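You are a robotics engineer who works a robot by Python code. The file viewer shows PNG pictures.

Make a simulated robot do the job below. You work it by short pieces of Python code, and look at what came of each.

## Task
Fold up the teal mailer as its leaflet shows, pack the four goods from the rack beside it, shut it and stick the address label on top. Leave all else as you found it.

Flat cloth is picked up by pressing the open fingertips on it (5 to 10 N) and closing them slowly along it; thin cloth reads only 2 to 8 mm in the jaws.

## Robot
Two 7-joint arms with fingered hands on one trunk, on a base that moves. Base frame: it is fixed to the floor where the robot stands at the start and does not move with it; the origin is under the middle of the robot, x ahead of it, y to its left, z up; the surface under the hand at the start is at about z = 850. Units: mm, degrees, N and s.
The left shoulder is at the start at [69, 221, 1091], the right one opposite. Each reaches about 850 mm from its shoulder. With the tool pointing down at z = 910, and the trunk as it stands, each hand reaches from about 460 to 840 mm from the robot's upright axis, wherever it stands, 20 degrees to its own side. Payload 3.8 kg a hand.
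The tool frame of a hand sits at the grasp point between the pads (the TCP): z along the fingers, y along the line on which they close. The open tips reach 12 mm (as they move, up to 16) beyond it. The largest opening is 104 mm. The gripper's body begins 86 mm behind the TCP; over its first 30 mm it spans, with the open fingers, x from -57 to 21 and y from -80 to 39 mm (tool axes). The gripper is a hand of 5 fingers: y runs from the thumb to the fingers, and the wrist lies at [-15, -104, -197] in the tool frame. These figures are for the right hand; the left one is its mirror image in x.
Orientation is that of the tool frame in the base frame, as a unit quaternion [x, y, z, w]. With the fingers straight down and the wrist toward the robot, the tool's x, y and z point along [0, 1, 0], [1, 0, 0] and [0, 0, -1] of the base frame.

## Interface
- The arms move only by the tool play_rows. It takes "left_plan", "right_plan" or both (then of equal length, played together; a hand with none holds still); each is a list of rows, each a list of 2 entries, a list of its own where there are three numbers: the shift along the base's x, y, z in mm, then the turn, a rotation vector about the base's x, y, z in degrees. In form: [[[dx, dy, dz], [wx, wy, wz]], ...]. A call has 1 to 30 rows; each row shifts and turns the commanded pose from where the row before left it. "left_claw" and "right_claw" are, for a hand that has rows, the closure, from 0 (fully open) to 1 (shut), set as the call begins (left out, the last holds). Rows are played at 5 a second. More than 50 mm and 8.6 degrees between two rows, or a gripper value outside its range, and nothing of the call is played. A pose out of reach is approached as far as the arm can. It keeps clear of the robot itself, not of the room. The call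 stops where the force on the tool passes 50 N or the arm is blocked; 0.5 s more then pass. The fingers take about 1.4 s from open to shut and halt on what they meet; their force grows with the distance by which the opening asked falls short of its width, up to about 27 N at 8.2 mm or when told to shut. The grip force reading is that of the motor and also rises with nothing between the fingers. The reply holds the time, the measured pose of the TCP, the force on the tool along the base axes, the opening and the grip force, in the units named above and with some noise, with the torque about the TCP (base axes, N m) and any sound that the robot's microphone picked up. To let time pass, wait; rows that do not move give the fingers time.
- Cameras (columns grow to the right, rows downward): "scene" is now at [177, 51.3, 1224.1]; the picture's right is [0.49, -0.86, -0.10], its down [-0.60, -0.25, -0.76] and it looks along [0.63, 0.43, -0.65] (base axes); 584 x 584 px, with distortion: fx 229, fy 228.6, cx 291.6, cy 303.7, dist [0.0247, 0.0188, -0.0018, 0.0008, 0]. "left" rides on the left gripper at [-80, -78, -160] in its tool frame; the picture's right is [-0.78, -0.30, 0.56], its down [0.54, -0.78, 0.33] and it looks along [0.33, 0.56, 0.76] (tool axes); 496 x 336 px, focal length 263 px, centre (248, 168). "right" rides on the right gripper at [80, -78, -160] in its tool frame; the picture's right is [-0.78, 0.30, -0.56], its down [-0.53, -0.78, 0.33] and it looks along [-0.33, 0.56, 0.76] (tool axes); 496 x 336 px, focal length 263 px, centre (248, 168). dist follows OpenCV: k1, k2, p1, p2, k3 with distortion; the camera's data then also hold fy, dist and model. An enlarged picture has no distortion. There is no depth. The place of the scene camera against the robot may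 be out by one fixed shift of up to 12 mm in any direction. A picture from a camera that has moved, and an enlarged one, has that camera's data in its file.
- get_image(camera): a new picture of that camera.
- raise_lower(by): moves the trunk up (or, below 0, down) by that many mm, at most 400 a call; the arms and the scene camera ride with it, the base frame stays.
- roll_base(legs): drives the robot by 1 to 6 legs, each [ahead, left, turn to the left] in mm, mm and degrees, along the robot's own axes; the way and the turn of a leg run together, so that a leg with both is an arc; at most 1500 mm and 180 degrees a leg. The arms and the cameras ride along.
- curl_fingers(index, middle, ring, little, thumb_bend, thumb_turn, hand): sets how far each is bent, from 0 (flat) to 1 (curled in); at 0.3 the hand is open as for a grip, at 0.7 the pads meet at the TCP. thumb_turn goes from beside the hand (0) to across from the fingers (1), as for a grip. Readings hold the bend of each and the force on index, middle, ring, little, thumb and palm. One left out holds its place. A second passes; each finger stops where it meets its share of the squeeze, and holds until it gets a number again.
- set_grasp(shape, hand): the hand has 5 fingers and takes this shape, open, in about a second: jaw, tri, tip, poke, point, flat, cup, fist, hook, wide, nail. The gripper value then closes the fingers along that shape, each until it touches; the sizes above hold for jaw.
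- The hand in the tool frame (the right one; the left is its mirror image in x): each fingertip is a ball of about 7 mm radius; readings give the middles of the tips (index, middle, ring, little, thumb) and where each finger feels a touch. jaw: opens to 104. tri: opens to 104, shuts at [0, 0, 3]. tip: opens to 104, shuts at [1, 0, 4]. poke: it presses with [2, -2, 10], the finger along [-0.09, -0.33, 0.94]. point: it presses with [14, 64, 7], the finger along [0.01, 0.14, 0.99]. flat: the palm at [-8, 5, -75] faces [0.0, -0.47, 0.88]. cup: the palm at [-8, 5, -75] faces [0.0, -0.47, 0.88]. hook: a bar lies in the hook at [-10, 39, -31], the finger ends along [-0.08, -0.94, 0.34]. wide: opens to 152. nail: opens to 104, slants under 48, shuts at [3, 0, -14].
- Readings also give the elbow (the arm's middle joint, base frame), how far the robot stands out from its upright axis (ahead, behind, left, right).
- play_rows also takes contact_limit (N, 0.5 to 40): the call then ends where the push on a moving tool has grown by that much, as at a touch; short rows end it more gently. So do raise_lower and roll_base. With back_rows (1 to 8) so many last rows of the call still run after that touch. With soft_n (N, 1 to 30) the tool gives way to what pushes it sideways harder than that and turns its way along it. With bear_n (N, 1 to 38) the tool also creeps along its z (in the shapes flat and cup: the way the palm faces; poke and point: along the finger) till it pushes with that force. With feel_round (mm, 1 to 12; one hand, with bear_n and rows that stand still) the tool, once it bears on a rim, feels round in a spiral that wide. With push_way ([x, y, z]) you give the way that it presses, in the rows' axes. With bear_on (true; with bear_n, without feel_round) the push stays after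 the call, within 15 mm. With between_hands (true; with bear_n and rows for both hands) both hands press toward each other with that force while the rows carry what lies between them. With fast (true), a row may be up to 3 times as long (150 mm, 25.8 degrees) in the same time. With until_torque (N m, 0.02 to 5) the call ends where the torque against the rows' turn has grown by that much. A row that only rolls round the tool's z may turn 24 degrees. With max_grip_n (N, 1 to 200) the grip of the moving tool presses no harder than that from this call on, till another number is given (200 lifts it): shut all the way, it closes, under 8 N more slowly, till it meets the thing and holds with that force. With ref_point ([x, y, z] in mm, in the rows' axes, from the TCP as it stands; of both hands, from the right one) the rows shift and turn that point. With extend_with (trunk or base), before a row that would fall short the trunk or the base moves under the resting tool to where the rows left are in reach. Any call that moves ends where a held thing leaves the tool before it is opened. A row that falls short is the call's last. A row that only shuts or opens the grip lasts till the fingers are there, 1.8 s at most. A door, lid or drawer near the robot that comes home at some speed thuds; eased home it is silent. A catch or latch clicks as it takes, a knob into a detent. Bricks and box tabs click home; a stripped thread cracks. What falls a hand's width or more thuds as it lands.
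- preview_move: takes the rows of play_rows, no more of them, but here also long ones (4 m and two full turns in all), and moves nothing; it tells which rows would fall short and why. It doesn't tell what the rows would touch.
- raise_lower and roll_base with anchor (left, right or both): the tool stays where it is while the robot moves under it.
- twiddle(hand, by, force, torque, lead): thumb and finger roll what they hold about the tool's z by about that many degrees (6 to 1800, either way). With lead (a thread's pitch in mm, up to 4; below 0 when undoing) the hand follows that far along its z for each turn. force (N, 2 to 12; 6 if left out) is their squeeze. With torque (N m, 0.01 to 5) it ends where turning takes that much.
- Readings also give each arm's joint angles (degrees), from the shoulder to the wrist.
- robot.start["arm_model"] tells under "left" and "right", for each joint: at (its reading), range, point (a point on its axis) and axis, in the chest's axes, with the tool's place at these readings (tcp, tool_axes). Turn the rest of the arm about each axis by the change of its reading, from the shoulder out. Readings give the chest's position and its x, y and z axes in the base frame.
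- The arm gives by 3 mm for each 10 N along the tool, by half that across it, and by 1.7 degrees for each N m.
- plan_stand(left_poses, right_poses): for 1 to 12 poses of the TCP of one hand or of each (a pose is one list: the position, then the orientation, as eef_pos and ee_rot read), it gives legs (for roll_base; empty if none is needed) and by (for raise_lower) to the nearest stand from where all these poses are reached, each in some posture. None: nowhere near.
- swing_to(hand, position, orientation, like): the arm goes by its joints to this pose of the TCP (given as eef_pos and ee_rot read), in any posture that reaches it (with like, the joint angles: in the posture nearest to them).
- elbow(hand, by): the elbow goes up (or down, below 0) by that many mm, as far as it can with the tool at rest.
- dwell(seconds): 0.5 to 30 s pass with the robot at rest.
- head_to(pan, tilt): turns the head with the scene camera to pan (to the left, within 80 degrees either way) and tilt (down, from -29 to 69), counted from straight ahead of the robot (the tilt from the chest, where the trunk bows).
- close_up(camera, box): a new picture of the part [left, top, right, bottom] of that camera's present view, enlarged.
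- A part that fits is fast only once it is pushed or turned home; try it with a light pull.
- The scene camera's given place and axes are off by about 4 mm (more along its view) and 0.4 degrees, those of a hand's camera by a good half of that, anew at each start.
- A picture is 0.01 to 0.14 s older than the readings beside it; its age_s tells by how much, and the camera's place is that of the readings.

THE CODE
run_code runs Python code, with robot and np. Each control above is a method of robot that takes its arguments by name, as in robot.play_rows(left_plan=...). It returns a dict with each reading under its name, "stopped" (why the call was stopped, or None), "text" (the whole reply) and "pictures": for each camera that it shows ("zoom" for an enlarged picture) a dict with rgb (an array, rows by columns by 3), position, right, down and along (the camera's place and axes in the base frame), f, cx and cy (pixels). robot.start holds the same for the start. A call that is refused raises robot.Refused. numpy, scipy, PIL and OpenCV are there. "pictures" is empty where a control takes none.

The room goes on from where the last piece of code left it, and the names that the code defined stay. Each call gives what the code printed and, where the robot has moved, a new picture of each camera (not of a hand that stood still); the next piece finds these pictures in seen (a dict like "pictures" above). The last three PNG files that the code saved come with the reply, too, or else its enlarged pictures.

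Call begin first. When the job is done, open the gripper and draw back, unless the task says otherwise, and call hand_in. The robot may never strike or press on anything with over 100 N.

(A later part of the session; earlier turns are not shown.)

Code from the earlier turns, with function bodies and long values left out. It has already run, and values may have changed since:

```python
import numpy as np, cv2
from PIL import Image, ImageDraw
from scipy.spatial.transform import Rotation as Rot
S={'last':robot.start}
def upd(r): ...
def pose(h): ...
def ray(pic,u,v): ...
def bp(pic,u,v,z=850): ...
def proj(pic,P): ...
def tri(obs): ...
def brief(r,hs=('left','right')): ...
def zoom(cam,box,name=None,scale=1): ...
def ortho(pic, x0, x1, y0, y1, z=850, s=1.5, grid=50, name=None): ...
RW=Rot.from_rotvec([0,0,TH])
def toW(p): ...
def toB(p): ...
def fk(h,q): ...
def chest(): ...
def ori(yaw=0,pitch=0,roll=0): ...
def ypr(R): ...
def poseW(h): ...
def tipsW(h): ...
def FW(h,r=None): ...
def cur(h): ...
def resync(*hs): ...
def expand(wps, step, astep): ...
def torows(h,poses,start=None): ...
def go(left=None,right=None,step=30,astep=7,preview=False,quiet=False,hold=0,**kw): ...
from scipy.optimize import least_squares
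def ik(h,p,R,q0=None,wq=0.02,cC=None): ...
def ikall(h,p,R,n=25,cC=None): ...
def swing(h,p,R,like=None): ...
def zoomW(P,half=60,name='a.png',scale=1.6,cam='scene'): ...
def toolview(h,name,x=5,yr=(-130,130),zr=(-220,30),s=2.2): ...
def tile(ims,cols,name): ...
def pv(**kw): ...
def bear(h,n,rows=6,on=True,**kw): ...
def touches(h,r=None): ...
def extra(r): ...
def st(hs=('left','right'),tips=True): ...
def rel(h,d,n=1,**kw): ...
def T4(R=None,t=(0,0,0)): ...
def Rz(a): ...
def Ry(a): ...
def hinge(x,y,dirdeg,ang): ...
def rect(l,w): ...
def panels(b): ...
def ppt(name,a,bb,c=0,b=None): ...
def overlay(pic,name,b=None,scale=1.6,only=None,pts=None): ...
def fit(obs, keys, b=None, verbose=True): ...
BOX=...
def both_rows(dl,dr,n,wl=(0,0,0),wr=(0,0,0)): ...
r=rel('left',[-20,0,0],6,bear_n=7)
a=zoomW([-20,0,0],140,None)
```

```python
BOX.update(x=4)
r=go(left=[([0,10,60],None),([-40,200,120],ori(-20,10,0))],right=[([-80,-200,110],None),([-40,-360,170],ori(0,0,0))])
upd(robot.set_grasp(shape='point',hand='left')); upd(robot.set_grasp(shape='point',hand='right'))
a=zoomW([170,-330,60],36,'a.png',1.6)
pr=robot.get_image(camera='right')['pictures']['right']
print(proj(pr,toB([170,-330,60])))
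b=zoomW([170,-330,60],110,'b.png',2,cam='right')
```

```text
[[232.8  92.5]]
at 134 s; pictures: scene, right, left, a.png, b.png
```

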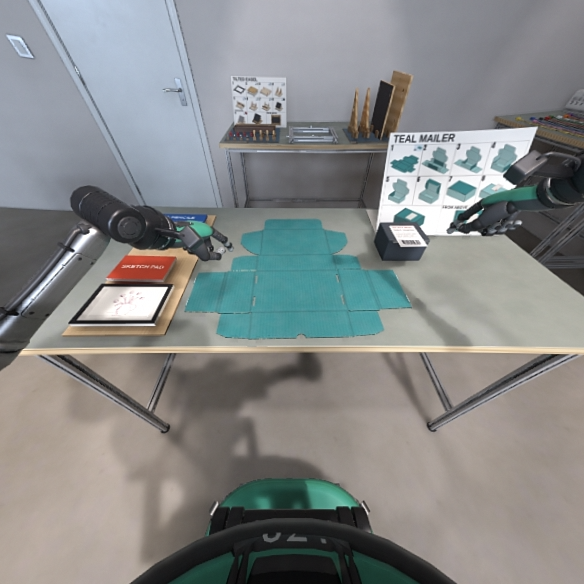

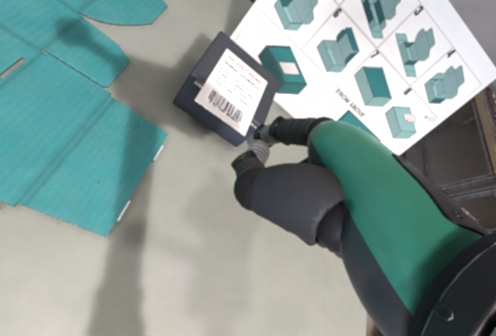

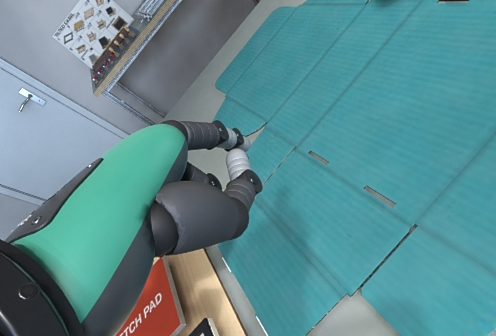

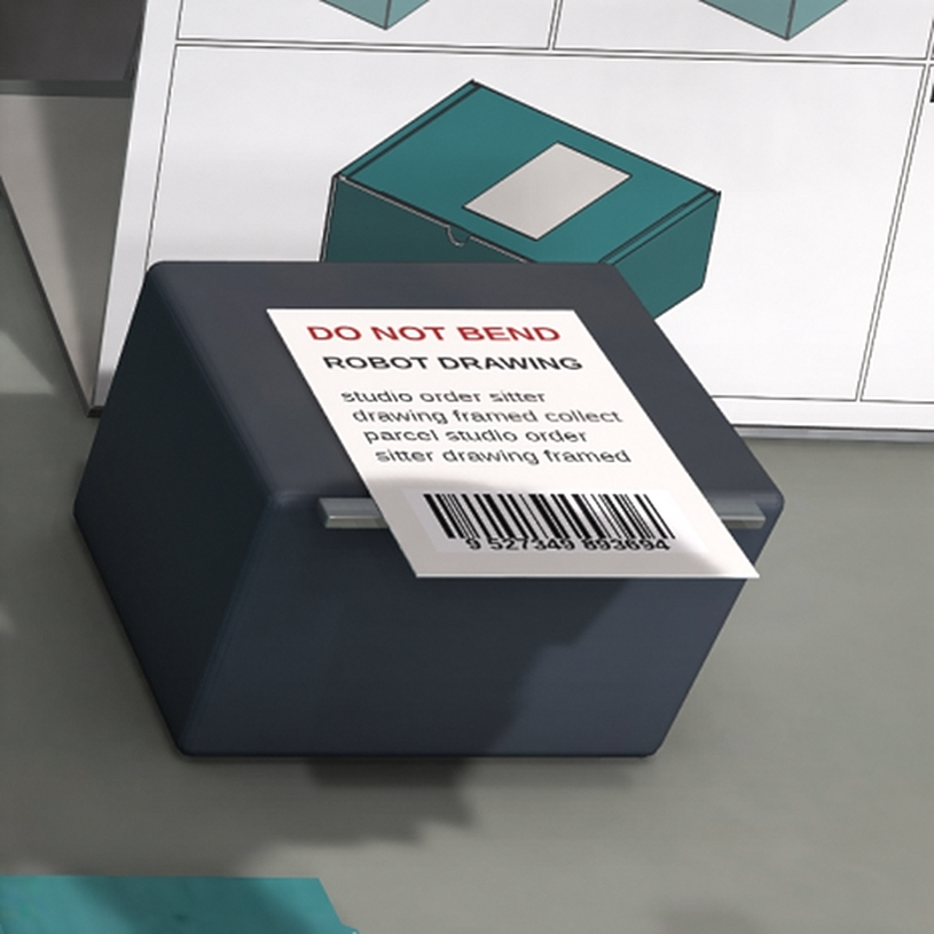

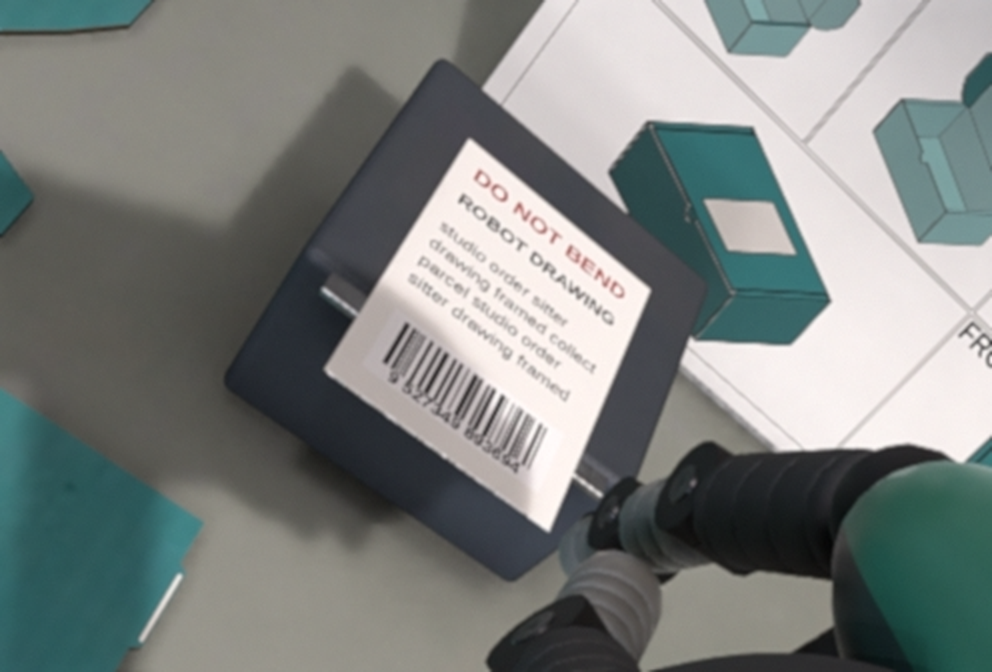

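```python
def triW(*obs):
    P,res=tri([(pic,u/s,v/s) for pic,s,u,v in obs]); return toW(P),res
LAB={}
for n,ua,ub in [('lab_FL',(416,576),(325,371)),('lab_FR',(759,576),(550,532)),('lab_BL',(266,309),(469,138)),('lab_BR',(576,310),(651,290)),('disp_topBL',(153,262),(440,59)),('disp_botFL',(183,755),(225,383)),('disp_botFR',(655,756),(513,582)),('blank',(318,879),(203,522))]:
    LAB[n],res=triW((a,1.6,*ua),(b,2,*ub)); print(n,LAB[n],res)
def mir(h,v): 
    v=np.array(v,float); return v*np.array([-1,1,1]) if h=='left' else v
PT={h:mir(h,[14,63,0]) for h in('left','right')}
print(S['last']['left_fingertips'],S['last']['right_fingertips'])
wl=[([100,230,110],ori(0,5,0),PT['left']),([100,230,25],None,PT['left'])]
wr=[([102,-228,140],ori(0,5,0),PT['right']),([102,-228,25],None,PT['right'])]
pv(left=wl,right=wr)
```

```text
lab_FL [ 102.2 -291.1   74.4] [0.2 0.2]
lab_FR [ 106.5 -369.9   71.2] [0.1 0.1]
lab_BL [ 216.  -289.6   75.7] [1.4 1.4]
lab_BR [ 220.7 -368.3   72.9] [1.6 1.6]
disp_topBL [ 239.4 -268.3   74.8] [0.9 0.9]
disp_botFL [ 136.5 -270.3   -0.1] [0.6 0.6]
disp_botFR [ 143.  -391.5   -5.8] [0.4 0.4]
blank [  85.9 -288.3    1.9] [0.1 0.1]
[[-14.8, 63.0, 0.2], [10.2, -7.0, -57.4], [25.5, -10.3, -63.0], [35.9, -10.5, -66.5], [-17.8, 30.1, -27.3]] [[13.0, 64.0, 0.1], [-9.8, -7.9, -52.3], [-26.0, -10.1, -57.3], [-38.9, -11.2, -60.6], [18.9, 34.3, -27.5]]
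PV 7 rows: every row is in reach
at 134 s; pictures: scene
```

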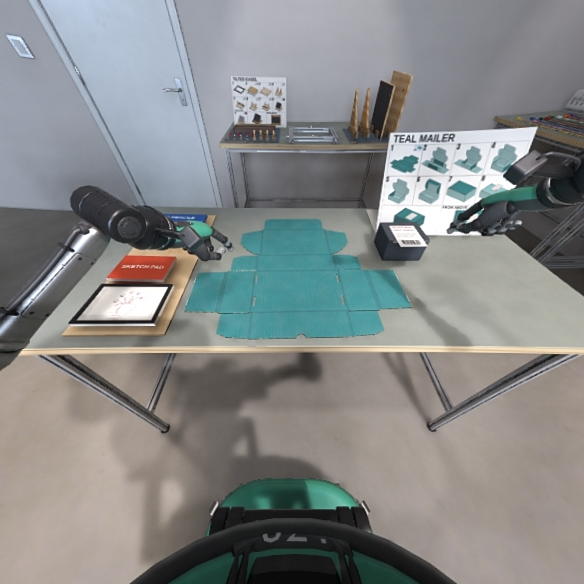

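```python
def shape_index(h):
    upd(robot.set_grasp(shape='point',hand=h))
    upd(robot.curl_fingers(hand=h,thumb_turn=0.0,thumb_bend=0.7)); upd(robot.dwell(seconds=0.8))
for h in('left','right'):
    upd(robot.curl_fingers(hand=h,thumb_bend=0.7))
    upd(robot.curl_fingers(hand=h,thumb_turn=0.0)); 
upd(robot.dwell(seconds=0.8))
print(S['last']['left_fingertips'],S['last']['right_fingertips'])
PT={h:np.array(S['last'][h+'_fingertips'][0]) for h in('left','right')}
wl=[([92,228,110],ori(0,20,0),PT['left']),([92,228,22],None,PT['left'])]
wr=[([102,-228,140],ori(0,20,0),PT['right']),([102,-228,22],None,PT['right'])]
if pv(left=wl,right=wr):
    go(left=wl,right=wr); st()
    go(left=([92,228,3],None,PT['left']),step=2,contact_limit=2.5); st('left')
    go(right=([102,-228,3],None,PT['right']),step=2,contact_limit=2.5); st('right')
a=zoomW([20,0,0],140,None); overlay(a,'a.png',scale=1.8)
```

```text
[[-14.8, 63.0, 0.2], [10.2, -7.0, -57.4], [25.5, -10.3, -63.0], [35.9, -10.5, -66.5], [-85.1, 18.7, -58.5]] [[13.9, 62.0, 0.3], [-9.5, -6.6, -57.6], [-26.1, -9.7, -62.6], [-36.6, -10.2, -68.0], [60.5, 1.0, -18.6]]
PV 7 rows: every row is in reach
t 142.2 
  left p [ 30.8 243.7  -3.6] ypr [-0.5 19.5 -0.1] F [ 0.7 -0.4  0.9] w 87.3 ff [0.1, 0.1, 0.0, 0.0, 0.1, 0.1] q [28, 32, -26, 95, 11, -51, 33]
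     idx [ 90.1 228.5  17.3] mid [  5.1 254.2  48.2] ring [  0.3 269.6  52.3] lit [ -1.  280.   55.5] thumb [ 28.2 158.7  57.9] touch {}
  right p [  40.9 -241.5   -1.5] ypr [ 0.1 19.6  0.2] F [ 0.1  0.5 -0.6] w 86.9 ff [0.1, 0.1, 0.1, 0.0, 0.0, 0.2] q [43, 49, -48, 92, 19, -43, 50]
     idx [  99.3 -227.6   19.1] mid [  15.3 -251.3   50.5] ring [  10.8 -267.9   54.1] lit [   8.5 -278.5   59. ] thumb [  38.6 -156.4   60.6] touch {}
   > stopped in row 9 (left hand): the force on the tool changed by as much as was asked; the commanded pose now lies on the row's line, as far along as the tool got
t 144.6 STOP
  left p [ 29.6 245.1 -16.7] ypr [-0.4 19.9 -0.2] F [ 0.2 -0.4  2.5] w 87.4 ff [1.3, 0.1, 0.1, 0.0, 0.1, 0.1] q [27, 32, -26, 94, 10, -48, 33]
     idx [ 90.3 230.    5.6] mid [  3.5 255.7  34.9] ring [ -1.4 271.1  38.9] lit [ -2.7 281.5  42.1] thumb [ 26.5 160.2  44.9] touch {'idx': [89.5, 230.5, -1.0]}
   > stopped in row 10 (right hand): the force on the tool changed by as much as was asked; the commanded pose now lies on the row's line, as far along as the tool got
t 147.3 STOP
  right p [  41.1 -240.8  -16.5] ypr [-0.  20.2  0.5] F [-0.1 -1.3  1.9] w 86.8 ff [1.1, 0.0, 0.0, 0.0, 0.1, 0.0] q [41, 48, -48, 90, 16, -41, 51]
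     idx [  99.5 -227.2    5.2] mid [  15.  -250.7   35.2] ring [  10.4 -267.3   38.7] lit [   8.1 -277.9   43.5] thumb [  39.3 -155.5   46. ] touch {'idx': [99.5, -227.2, -0.2]}
at 147 s; pictures: scene, right, left, a.png
```

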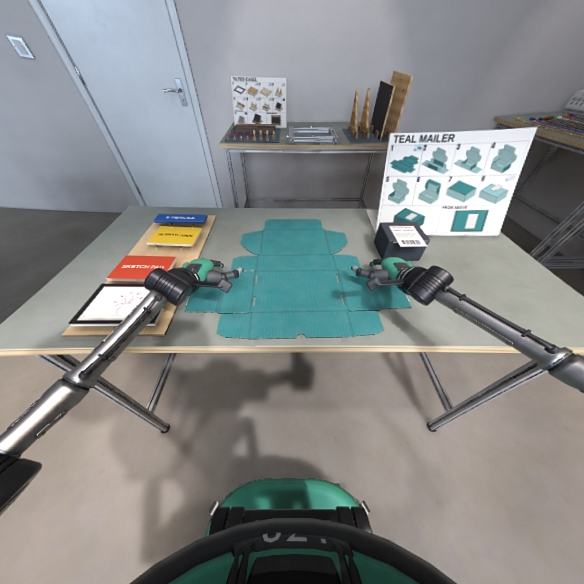

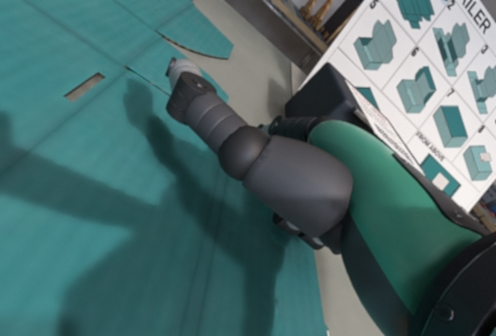

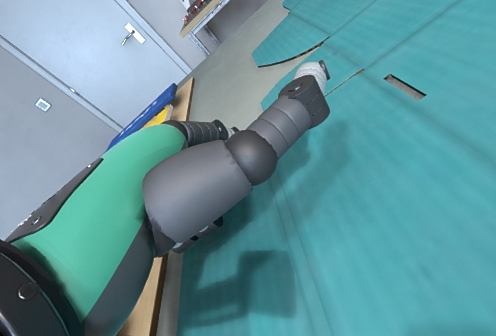

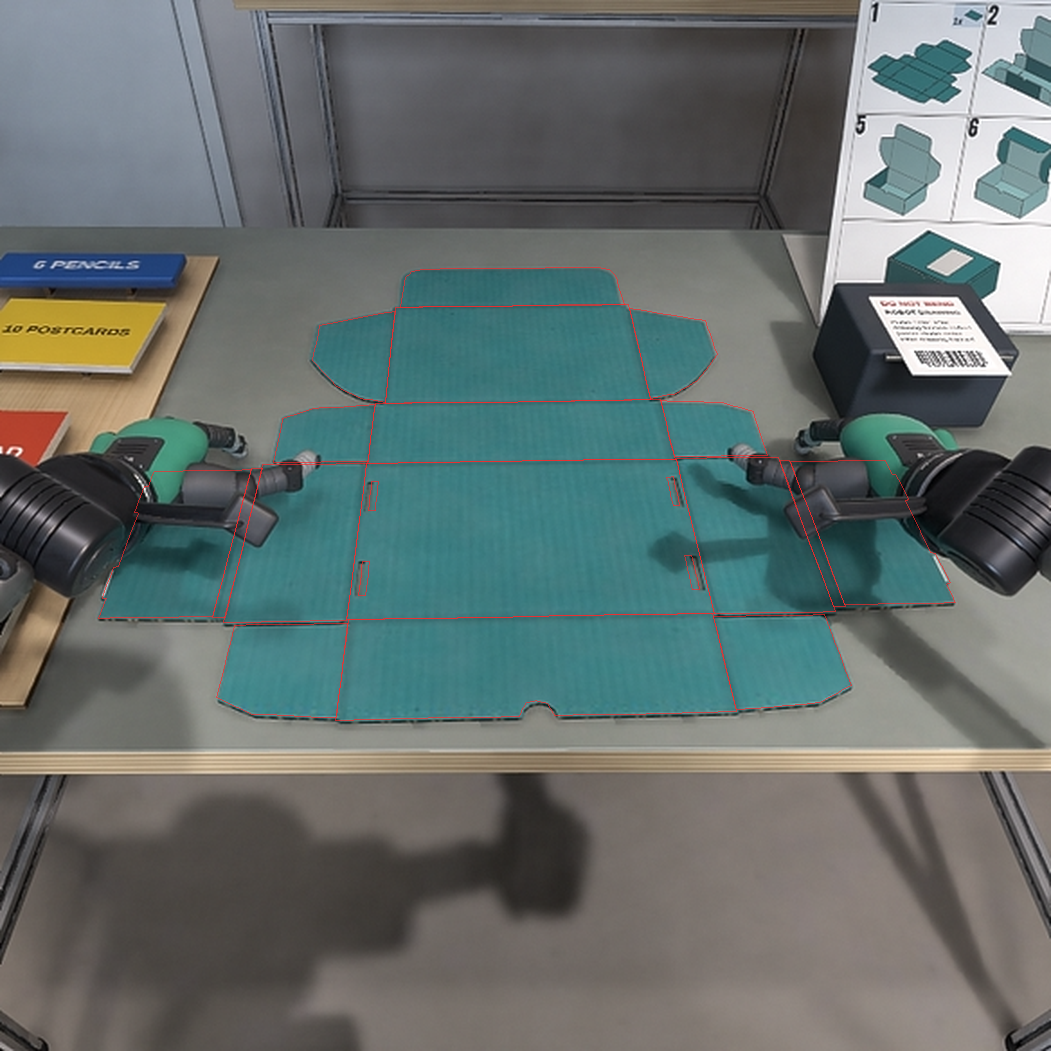

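```python
r=upd(robot.play_rows(**both_rows([-40,0,0],[-49,0,0],14),bear_n=2)); resync(); extra(r); st()
a=zoomW([0,0,0],140,None)
BOX.update(x=-32,y=2,th=0); overlay(a,'a.png',scale=1.8)
```

```text
t 150.6 
  left p [ -8.  245.6 -20. ] ypr [-0.3 19.8 -0.3] F [0.1 0.7 3.6] w 87.9 ff [3.4, 0.0, 0.0, 0.0, 0.1, 0.0] q [20, 34, -24, 103, 8, -50, 36]
     idx [ 54.8 231.5   5. ] mid [-33.9 256.3  31.6] ring [-38.8 271.6  35.7] lit [-40.1 282.   38.8] thumb [-10.8 160.8  41.8] touch {'idx': [54.7, 231.5, 0.7]}
  right p [  -4.6 -242.2  -21.1] ypr [-0.  20.1  0.4] F [ 1.8 -0.4  3.7] w 87.5 ff [4.5, 0.0, 0.0, 0.0, 0.0, 0.0] q [33, 54, -45, 101, 12, -43, 57]
     idx [  59.  -227.7    4. ] mid [ -30.6 -252.1   30.7] ring [ -35.2 -268.7   34.2] lit [ -37.5 -279.3   39. ] thumb [  -6.2 -156.9   41.3] touch {'idx': [58.6, -227.7, 0.1]}
at 151 s; pictures: scene, right, left, a.png
```

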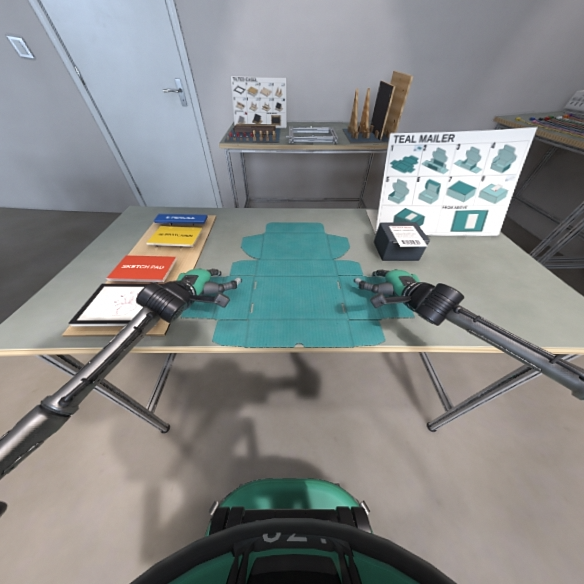

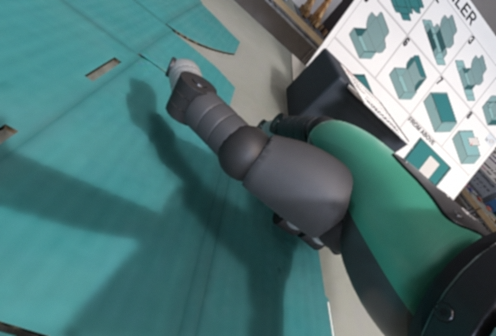

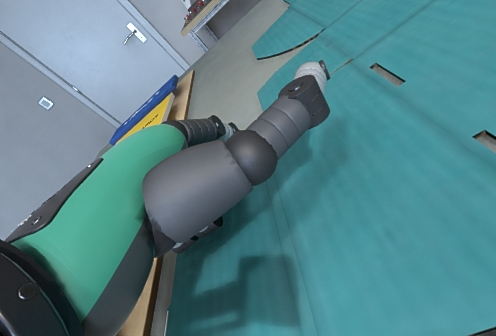

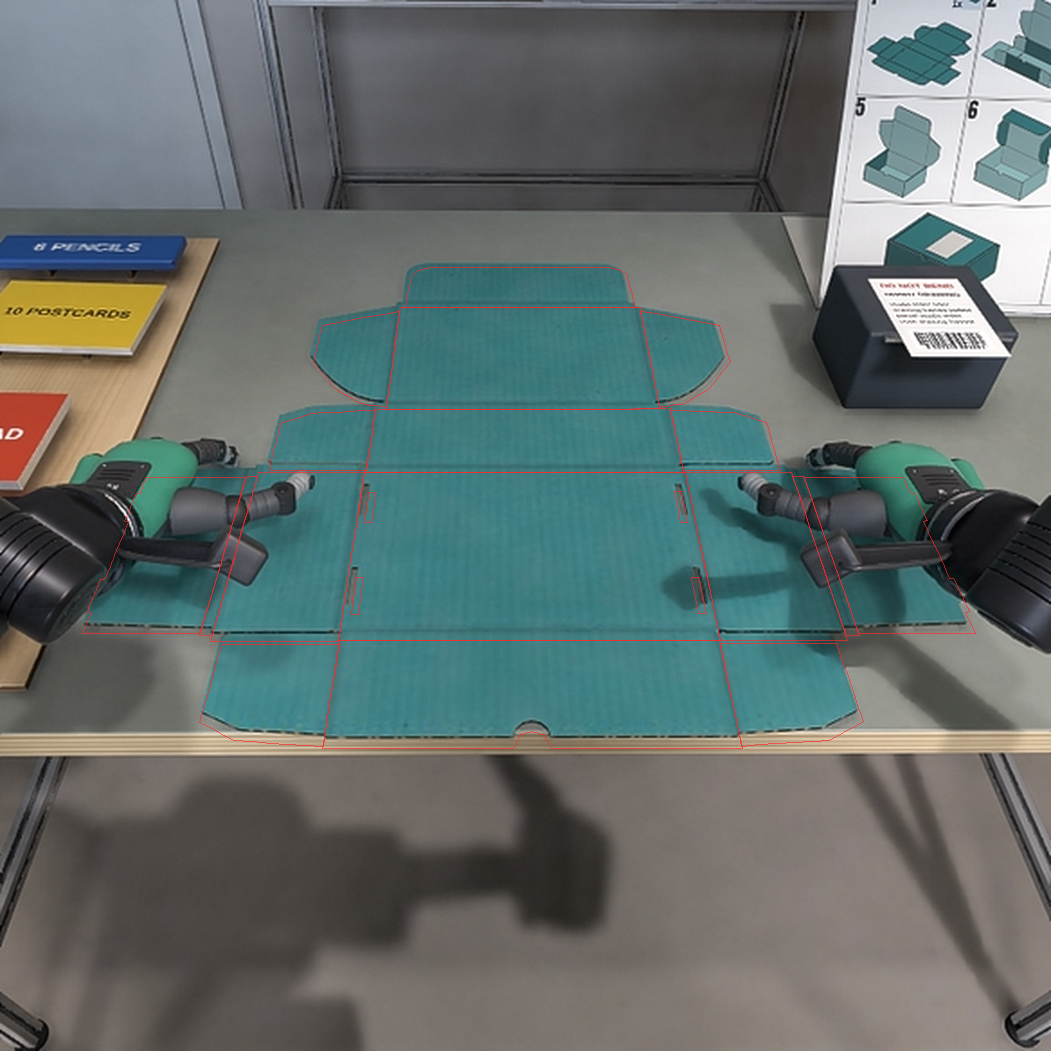

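```python
r=upd(robot.play_rows(**both_rows([-101,0,0],[-103,0,0],28),bear_n=1.5)); resync(); extra(r); st()
pl,_=poseW('left'); pr_,_=poseW('right')
go(left=[(pl+[6,0,3],None),(pl+[6,0,90],None)],right=[(pr_+[6,0,3],None),(pr_+[6,0,90],None)])
a=zoomW([-80,0,0],150,None)
BOX.update(x=-126,y=3,th=0); overlay(a,'a.png',scale=1.8)
```

```text
t 156.7 
  left p [-108.1  244.6  -22.8] ypr [-0.4 20.2 -0.4] F [ 2.3 -1.1  5.5] w 88.8 ff [5.3, 0.1, 0.0, 0.0, 0.1, 0.0] q [-1, 41, -17, 123, 1, -51, 43]
     idx [-43.1 229.9   3.6] mid [-134.4  255.3   28.6] ring [-139.3  270.7   32.6] lit [-140.6  281.1   35.7] thumb [-111.6  159.9   39.1] touch {'idx': [-44.3, 230.5, -0.1]}
  right p [-105.6 -240.6  -22.3] ypr [-0.1 20.3  0.4] F [ 2.  -0.8  5.8] w 88.2 ff [5.6, 0.0, 0.1, 0.0, 0.0, 0.1] q [14, 67, -39, 121, 0, -46, 73]
     idx [ -40.5 -226.9    5.7] mid [-131.7 -250.4   29.4] ring [-136.4 -267.    32.9] lit [-138.7 -277.6   37.7] thumb [-107.3 -155.3   40.1] touch {'idx': [-39.9, -226.3, 0.9]}
at 158 s; pictures: scene, right, left, a.png
```

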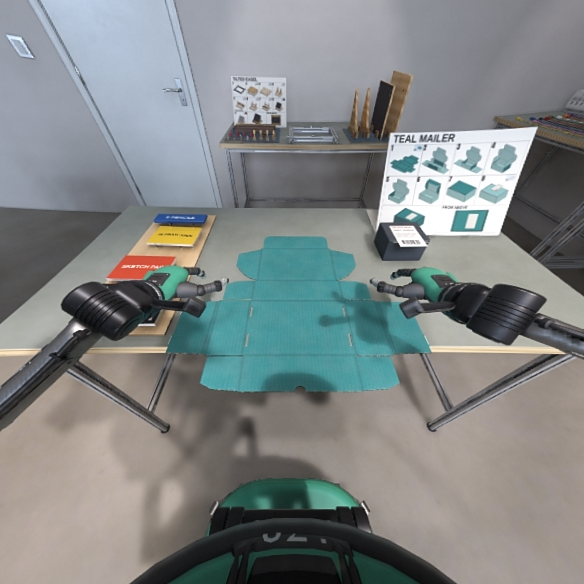

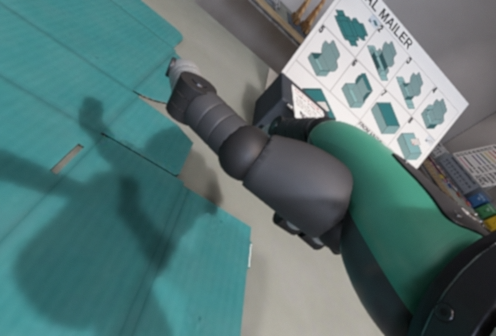

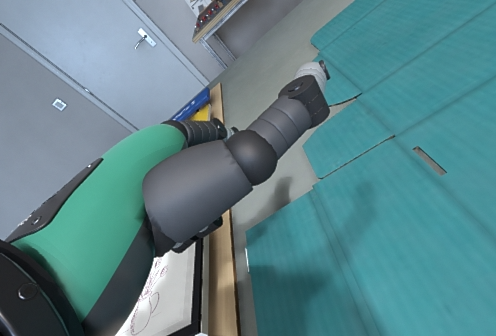

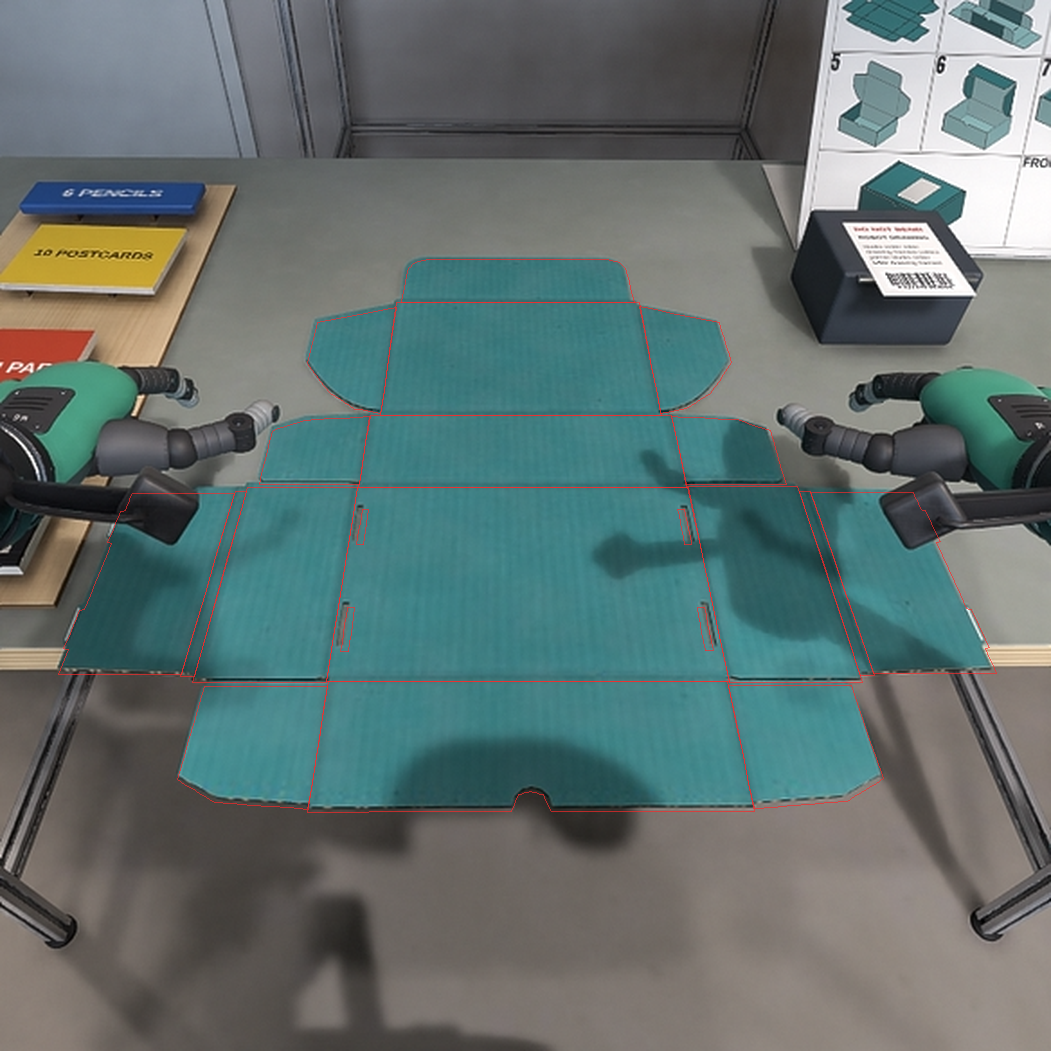

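```python
BOX.update(x=-124.5,y=3)
r=upd(robot.roll_base(legs=[[-110,0,0]])); resync(); print(toW(r['robot x, y, heading'][:2]+[850]),r['robot x, y, heading'][2]); st()
upd(robot.set_grasp(shape='wide',hand='left')); upd(robot.set_grasp(shape='flat',hand='right'))
MT={h:mir(h,[-11,102.4,-15]) for h in('left','right')}
wl=[([-150,120,90],ori(-50,0,0)),([-108,8,60],ori(-80,0,0))]
wr=[([-330,-250,110],ori(30,25,0),MT['right']),([-330,-70,90],ori(30,25,0),MT['right'])]
pv(left=wl,right=wr)
wr2=wr+[([-325,-50,-22],ori(30,25,0),MT['right']),([-262,-35,-22],ori(30,25,0),MT['right'])]
pv(right=wr2)
```

```text
[-708.7   17.3    0. ] 8.2
t 159.4 
  left p [-213.8  245.1   65.1] ypr [-0.3 19.4 -0.2] F [-0.3 -0.3 -0.2] w 87.0 ff [0.1, 0.0, 0.1, 0.0, 0.0, 0.0] q [7, 44, -13, 131, 13, -65, 39]
     idx [-154.5  230.4   86.3] mid [-239.4  255.6  116.9] ring [-244.3  271.   121. ] lit [-245.5  281.4  124.2] thumb [-216.2  160.2  126.7] touch {}
  right p [-213.9 -240.6   63.3] ypr [-0.1 19.6  0.3] F [ 0.2  0.4 -0.1] w 86.8 ff [0.1, 0.0, 0.0, 0.0, 0.0, 0.0] q [22, 74, -34, 130, 17, -53, 66]
     idx [-154.1 -227.1   84.5] mid [-239.4 -250.3  115.3] ring [-244.  -266.9  118.9] lit [-246.3 -277.4  123.8] thumb [-214.8 -155.1  125.5] touch {}
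PV 11 rows: right hand would fall short: row 8, 9, 10, 11 (row 8: joint 4 at its end (1 is at the shoulder); short by 32.0 mm and 0.0 degrees; the last pose is in reach with the trunk moved by 100.0 mm; with extend_with the robot looks for a place from which the rows are in reach)
PV 15 rows: right hand would fall short: row 7, 8, 9, 10 (row 7: joint 4 at its end (1 is at the shoulder); short by 31.0 mm and 0.0 degrees; another posture of the arm reaches the last pose; with extend_with the robot looks for a place from which the rows are in reach)
at 161 s; pictures: scene, right, left
```

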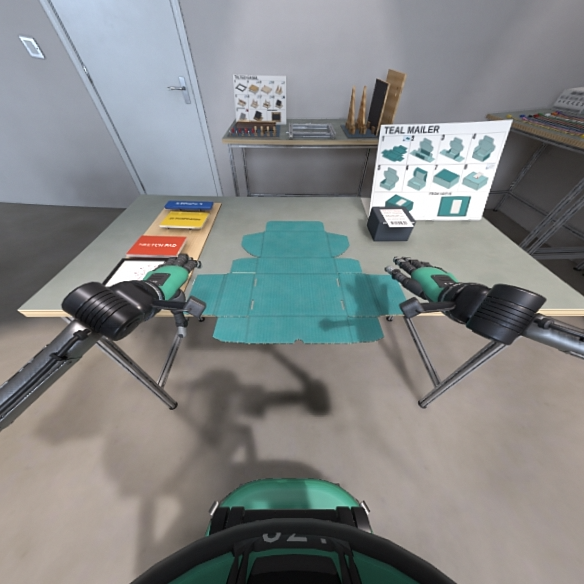

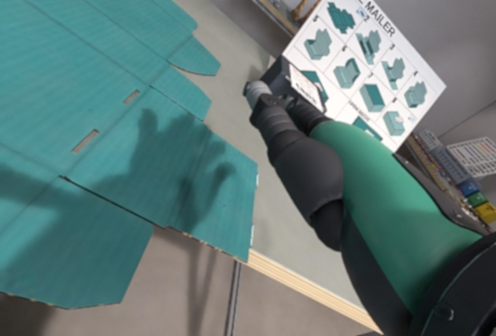

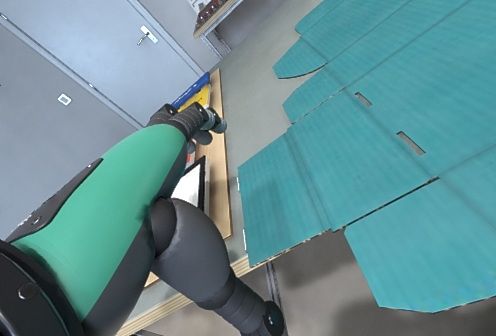

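```python
wl=[([-150,120,90],ori(-50,0,0)),([-108,8,60],ori(-80,0,0))]
if pv(left=wl):
    go(left=wl); go(left=([-108,8,12],None))
    go(left=([-108,8,-12],None),step=2,contact_limit=3)
    bear('left',12); st('left')
wr=[([-250,-200,50],ori(30,25,0),MT['right']),([-308,-60,35],ori(35,25,0),MT['right']),([-308,-50,-22],ori(35,25,0),MT['right']),([-262,-25,-22],ori(30,25,0),MT['right'])]
if pv(right=wr):
    go(right=wr); st()
a=zoomW([-180,0,0],110,None); overlay(a,'a.png',scale=1.6)
```

```text
PV 11 rows: every row is in reach
   > stopped in row 11 (left hand): the force on the tool changed by as much as was asked; the commanded pose now lies on the row's line, as far along as the tool got
t 169.6 
  left p [-108.5    6.8   -5.7] ypr [-79.9   1.1   0.5] F [-0.5  3.  12. ] w 151.6 ff [0.0, 9.1, 0.0, 0.0, 3.3, 0.0] q [62, 6, -43, 50, 68, -72, -56]
     idx [-99.7 -75.8  10. ] mid [-83.9 -72.6   9.7] ring [-66.6 -70.   12.9] lit [-50.6 -61.   34.2] thumb [-123.1   90.1    8.5] touch {'mid': [-85.1, -77.9, 2.8], 'thumb': [-123.5, 89.7, 2.3]}
PV 13 rows: every row is in reach
t 173.3 
  left p [-108.4    6.9   -5.3] ypr [-80.1   1.    0.5] F [ 0.3  3.5 12.5] w 151.4 ff [0.0, 9.0, 0.0, 0.0, 3.3, 0.0] q [62, 6, -43, 50, 68, -72, -56]
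     idx [-99.8 -75.8  10.2] mid [-83.5 -73.4   9. ] ring [-66.7 -70.   13.1] lit [-50.6 -61.2  34.5] thumb [-123.1   90.2    8.1] touch {'mid': [-85.5, -77.6, 2.4], 'thumb': [-122.8, 89.7, 2.3]}
  right p [-341.9  -59.1  -79. ] ypr [30.2 25.   0.1] F [-1.   0.2 -1.5] w 0.0 ff [0.0, 0.2, 0.9, 0.1, 0.0, 0.2] q [14, 59, -63, 127, -30, -35, 75]
     idx [-280.9  -10.7  -20.8] mid [-261.   -24.9  -16.3] ring [-258.7  -48.1  -16. ] lit [-268.2  -79.4  -14.6] thumb [-335.    -8.7  -12.9] touch {'ring': [-287.6, -65.8, 4.5]}
at 173 s; pictures: scene, right, left, a.png
```

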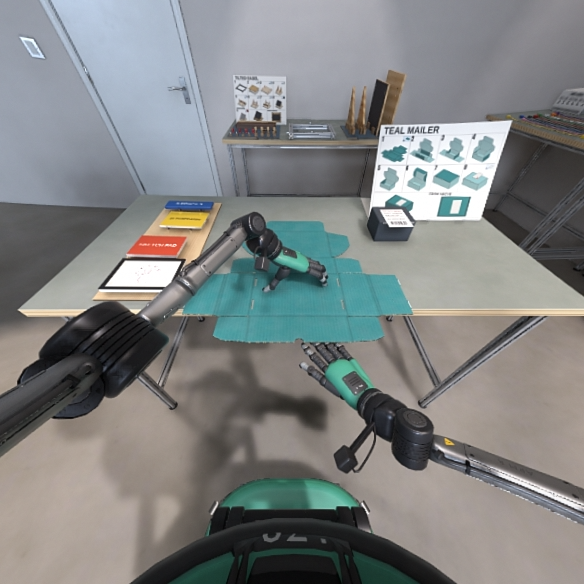

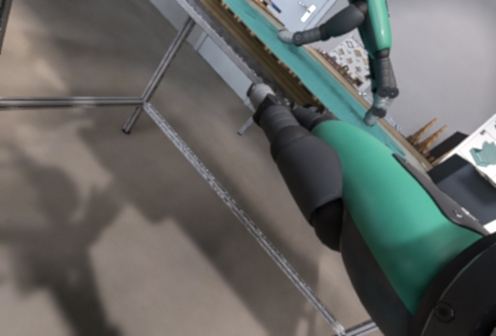

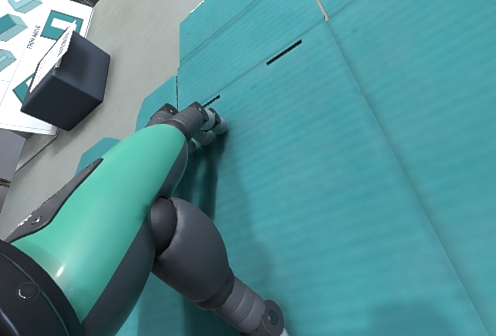

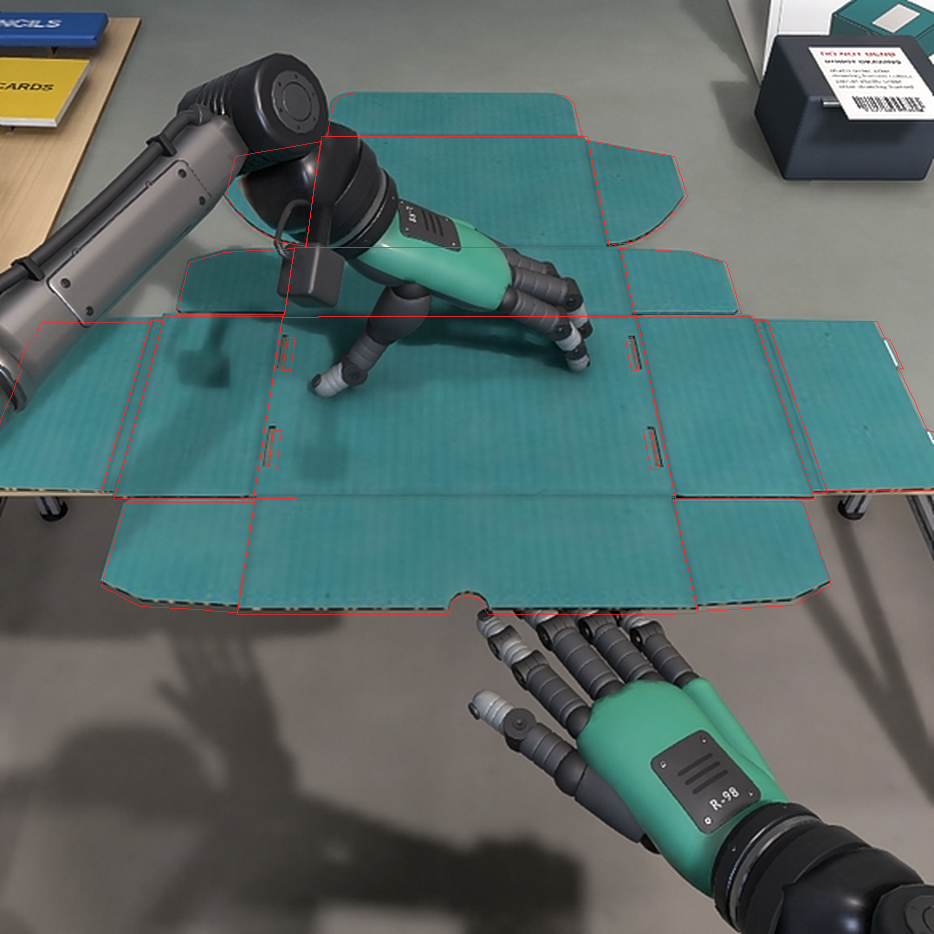

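```python
def wallpt(panel,ang,r_,lat,off,**kw):
    b=dict(BOX); b[panel]=ang; b.update(kw); return ppt(panel,r_,lat,off,b)
for ph in range(10,91,10):
    go(right=(wallpt('F',ph,56,28,-11),ori(30,25,0),MT['right']),step=5)
    print(ph,FW('right'),S['last']['right_finger forces'],touches('right'),'L',FW('left'))
a=zoomW([-180,0,30],110,None); BOX['F']=90; i1=overlay(a,None,scale=1.2)
go(right=(wallpt('F',90,56,28,-11)+[-75,-20,-30],None,MT['right']),step=10,hold=5); st('right')
b=zoomW([-180,0,30],110,None); i2=overlay(b,None,scale=1.2)
tile([i1,i2],2,'a.png')
```

```text
10 [ 0.3 -0.5 -2.5] [0.0, 0.0, 2.8, 0.0, 0.0, 0.1] {'ring': [-286.3, -61.7, 22.2]} L [-1.3  1.6 12.7]
20 [ 0.5 -0.5 -3.4] [0.0, 0.0, 3.6, 0.1, 0.0, 0.1] {'ring': [-280.0, -58.5, 30.9]} L [-0.7  0.7 13.8]
30 [-1.2  0.7 -5.1] [0.0, 0.0, 4.1, 0.0, 0.0, 0.0] {'ring': [-269.8, -54.9, 38.1]} L [ 1.2  2.1 13. ]
40 [-3.2  1.  -4.6] [0.0, 0.0, 5.7, 0.1, 0.1, 0.0] {'ring': [-250.7, -51.6, 38.0]} L [ 1.5  0.8 15. ]
50 [-6.2 -0.5 -3.5] [0.0, 0.0, 5.9, 0.0, 0.0, 0.1] {'ring': [-248.5, -52.0, 46.1]} L [ 3.1  0.3 13.1]
60 [-9.1 -1.8 -4.5] [0.0, 0.0, 8.4, 0.0, 0.0, 0.0] {'ring': [-235.6, -47.5, 51.5]} L [ 4.9 -0.6 13.6]
70 [-7.3 -0.4 -3.8] [0.0, 0.0, 7.8, 0.1, 0.1, 0.0] {'ring': [-226.3, -49.9, 60.1]} L [ 4.9  0.  11.9]
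80 [-6.1 -0.3 -3.6] [0.0, 0.0, 7.0, 0.0, 0.1, 0.0] {'ring': [-217.7, -47.9, 62.3]} L [ 4.7  0.4 12.8]
90 [-4.5  0.8 -1.1] [0.0, 0.0, 4.5, 0.0, 0.1, 0.1] {'ring': [-205.9, -48.7, 72.5]} L [3.5 0.  7.1]
t 185.9 
  right p [-371.5  -79.8  -29.3] ypr [30.2 25.2  0.2] F [ 0.7 -0.2 -0.3] w 0.0 ff [0.0, 0.0, 0.1, 0.0, 0.1, 0.0] q [10, 70, -60, 139, -30, -38, 78]
     idx [-311.3  -32.3   30.5] mid [-289.9  -45.4   30. ] ring [-287.1  -68.9   29.5] lit [-298.  -100.2   35.2] thumb [-364.9  -29.7   37. ] touch {}
at 186 s; pictures: scene, right, a.png
```

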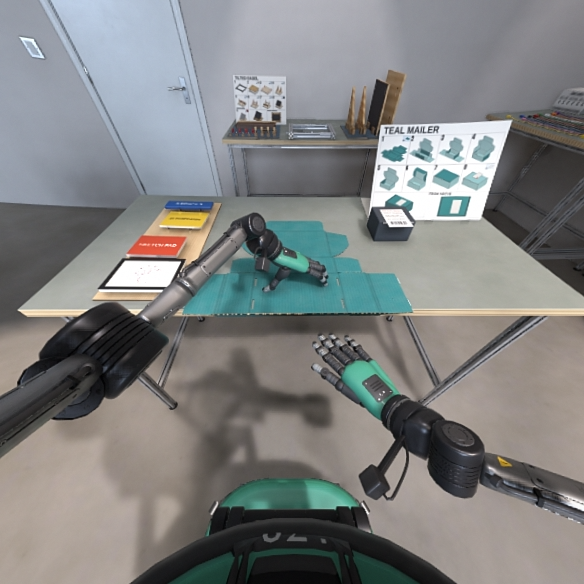

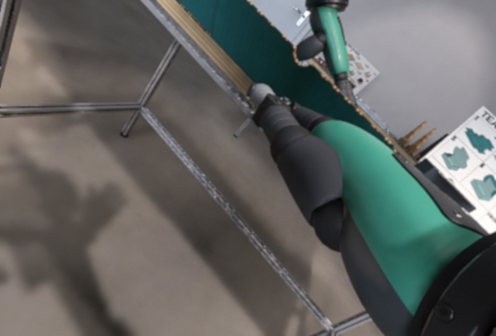

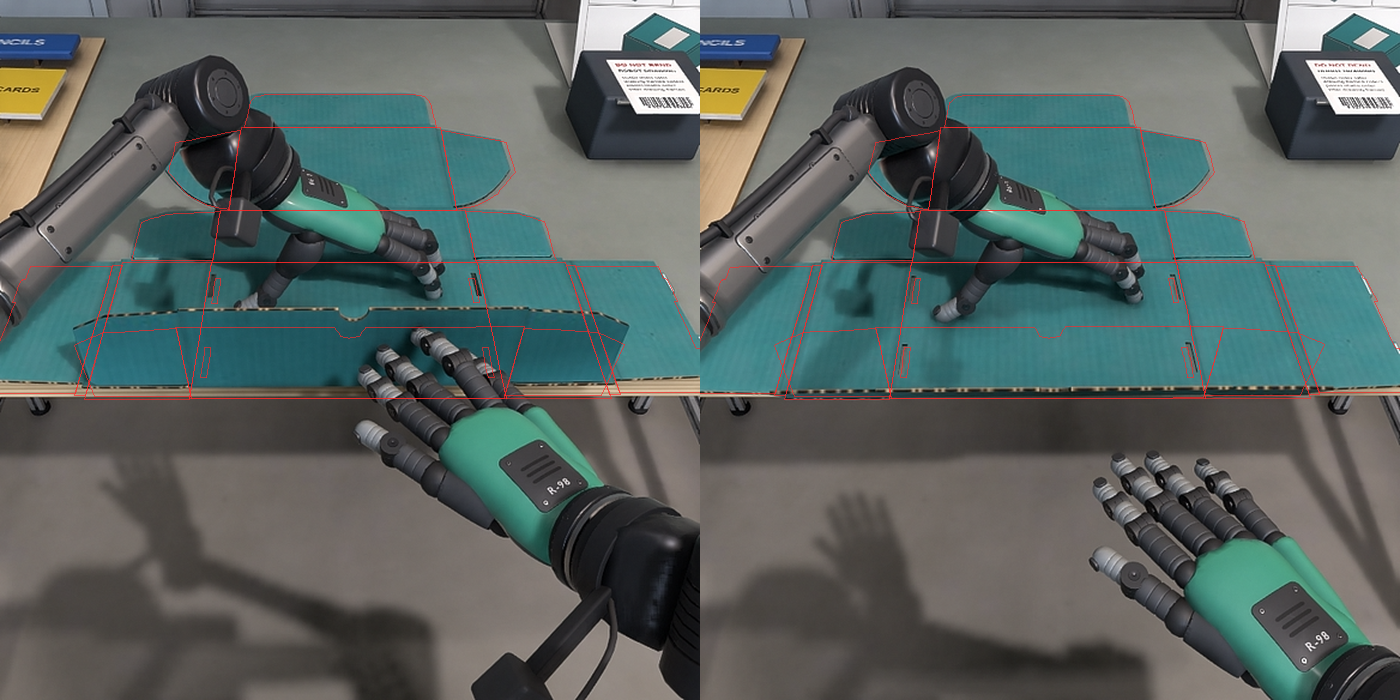

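```python
def place_hold(h,p,R,n=12,zt=-12,lift=25):
    p0,_=poseW(h); resync(h)
    go(**{h:[(p0+[0,0,lift],None),([p[0],p[1],p0[2]+lift],R),([p[0],p[1],zt+22],R)]})
    go(**{h:([p[0],p[1],zt],None)},step=2,contact_limit=3,quiet=True)
    bear(h,n)
place_hold('left',[-82,8],ori(-80,-1,0),14); st('left')
BOX.update(x=-123,y=4,th=0.3,F=52)
go(right=(wallpt('F',45,62,15,-11),ori(15,22,0),MT['right']),step=15)
for ph in list(range(60,131,10))+[135]:
    go(right=(wallpt('F',ph,62,15,-9),ori(15,22-max(0,ph-90)*0.35,0),MT['right']),step=5)
    print(ph,FW('right'),S['last']['right_finger forces'],touches('right'),'L',FW('left'))
a=zoomW([-180,0,30],100,None); BOX['F']=135; i1=overlay(a,None,scale=1.2)
go(right=[(wallpt('F',ph,62,15,-9),ori(15,20,0),MT['right']) for ph in (115,95,75)]+[([-275,-30,50],None,MT['right'])],step=10,hold=5); st('right')
BOX['F']=90
b=zoomW([-180,0,30],100,None); i2=overlay(b,None,scale=1.2)
tile([i1,i2],2,'a.png')
```

```text
!! off target left 7.4 1.4
t 190.1 
  left p [-79.    7.4  -4.5] ypr [-80.4   0.1   0.5] F [-3.7  3.4 13.4] w 151.9 ff [0.0, 13.1, 0.0, 0.1, 0.5, 0.0] q [70, -2, -41, 30, 69, -70, -66]
     idx [-71.6 -74.8  10.9] mid [-55.4 -73.6  10. ] ring [-37.7 -70.1  12.5] lit [-21.5 -61.7  34. ] thumb [-92.8  90.8  10.2] touch {'mid': [-56.8, -80.0, 3.7], 'thumb': [-93.4, 90.0, 2.8]}
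60 [-1.   0.2 -1.5] [0.1, 1.6, 0.0, 0.0, 0.0, 0.0] {'mid': [-235.0, -15.7, 52.4]} L [-2.2  1.9 14. ]
70 [-1.8 -1.6 -1.5] [0.0, 2.4, 0.1, 0.1, 0.0, 0.0] {'mid': [-224.2, -13.8, 70.8]} L [-1.2  2.1 14.1]
80 [-3.7  0.1 -0.6] [0.0, 2.8, 0.1, 0.1, 0.0, 0.1] {'mid': [-215.9, -13.6, 68.0]} L [-2.2  1.9 13.6]
90 [-2.1  0.1 -0.7] [0.0, 3.2, 0.0, 0.0, 0.0, 0.0] {'mid': [-205.8, -12.5, 69.1]} L [-1.2  1.3 14.8]
100 [-3.2 -0.2 -0.6] [0.1, 4.4, 0.0, 0.0, 0.1, 0.0] {'mid': [-193.4, -12.1, 74.6]} L [-0.9  1.3 14.4]
110 [-3.1  1.6 -0.5] [0.0, 4.1, 0.0, 0.0, 0.1, 0.0] {'mid': [-182.1, -13.5, 69.0]} L [ 1.   0.8 14.4]
120 [-3.8  1.5 -0.1] [0.0, 5.5, 0.0, 0.1, 0.1, 0.1] {'mid': [-173.5, -11.5, 65.7]} L [ 0.1  0.3 14.4]
130 [-4.3  1.   0.8] [0.0, 5.2, 0.1, 0.1, 0.0, 0.0] {'mid': [-161.0, -12.5, 64.0]} L [ 0.1  0.3 12.4]
135 [-2.2  0.7  1.2] [0.0, 4.3, 0.1, 0.1, 0.1, 0.1] {'mid': [-156.3, -12.1, 61.9]} L [ 1.5  0.9 13.7]
t 205.4 
  right p [-365.7  -44.9    1.4] ypr [15.3 20.2  0. ] F [-0.4 -0.1 -0.5] w 0.0 ff [0.0, 0.1, 0.1, 0.0, 0.0, 0.1] q [14, 52, -61, 144, -20, -68, 66]
     idx [-290.1  -13.3   58.6] mid [-273.6  -30.8   55.8] ring [-279.   -54.3   54.6] lit [-294.7  -81.9   61.1] thumb [-341.     3.5   64.7] touch {}
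at 205 s; pictures: scene, right, left, a.png
```

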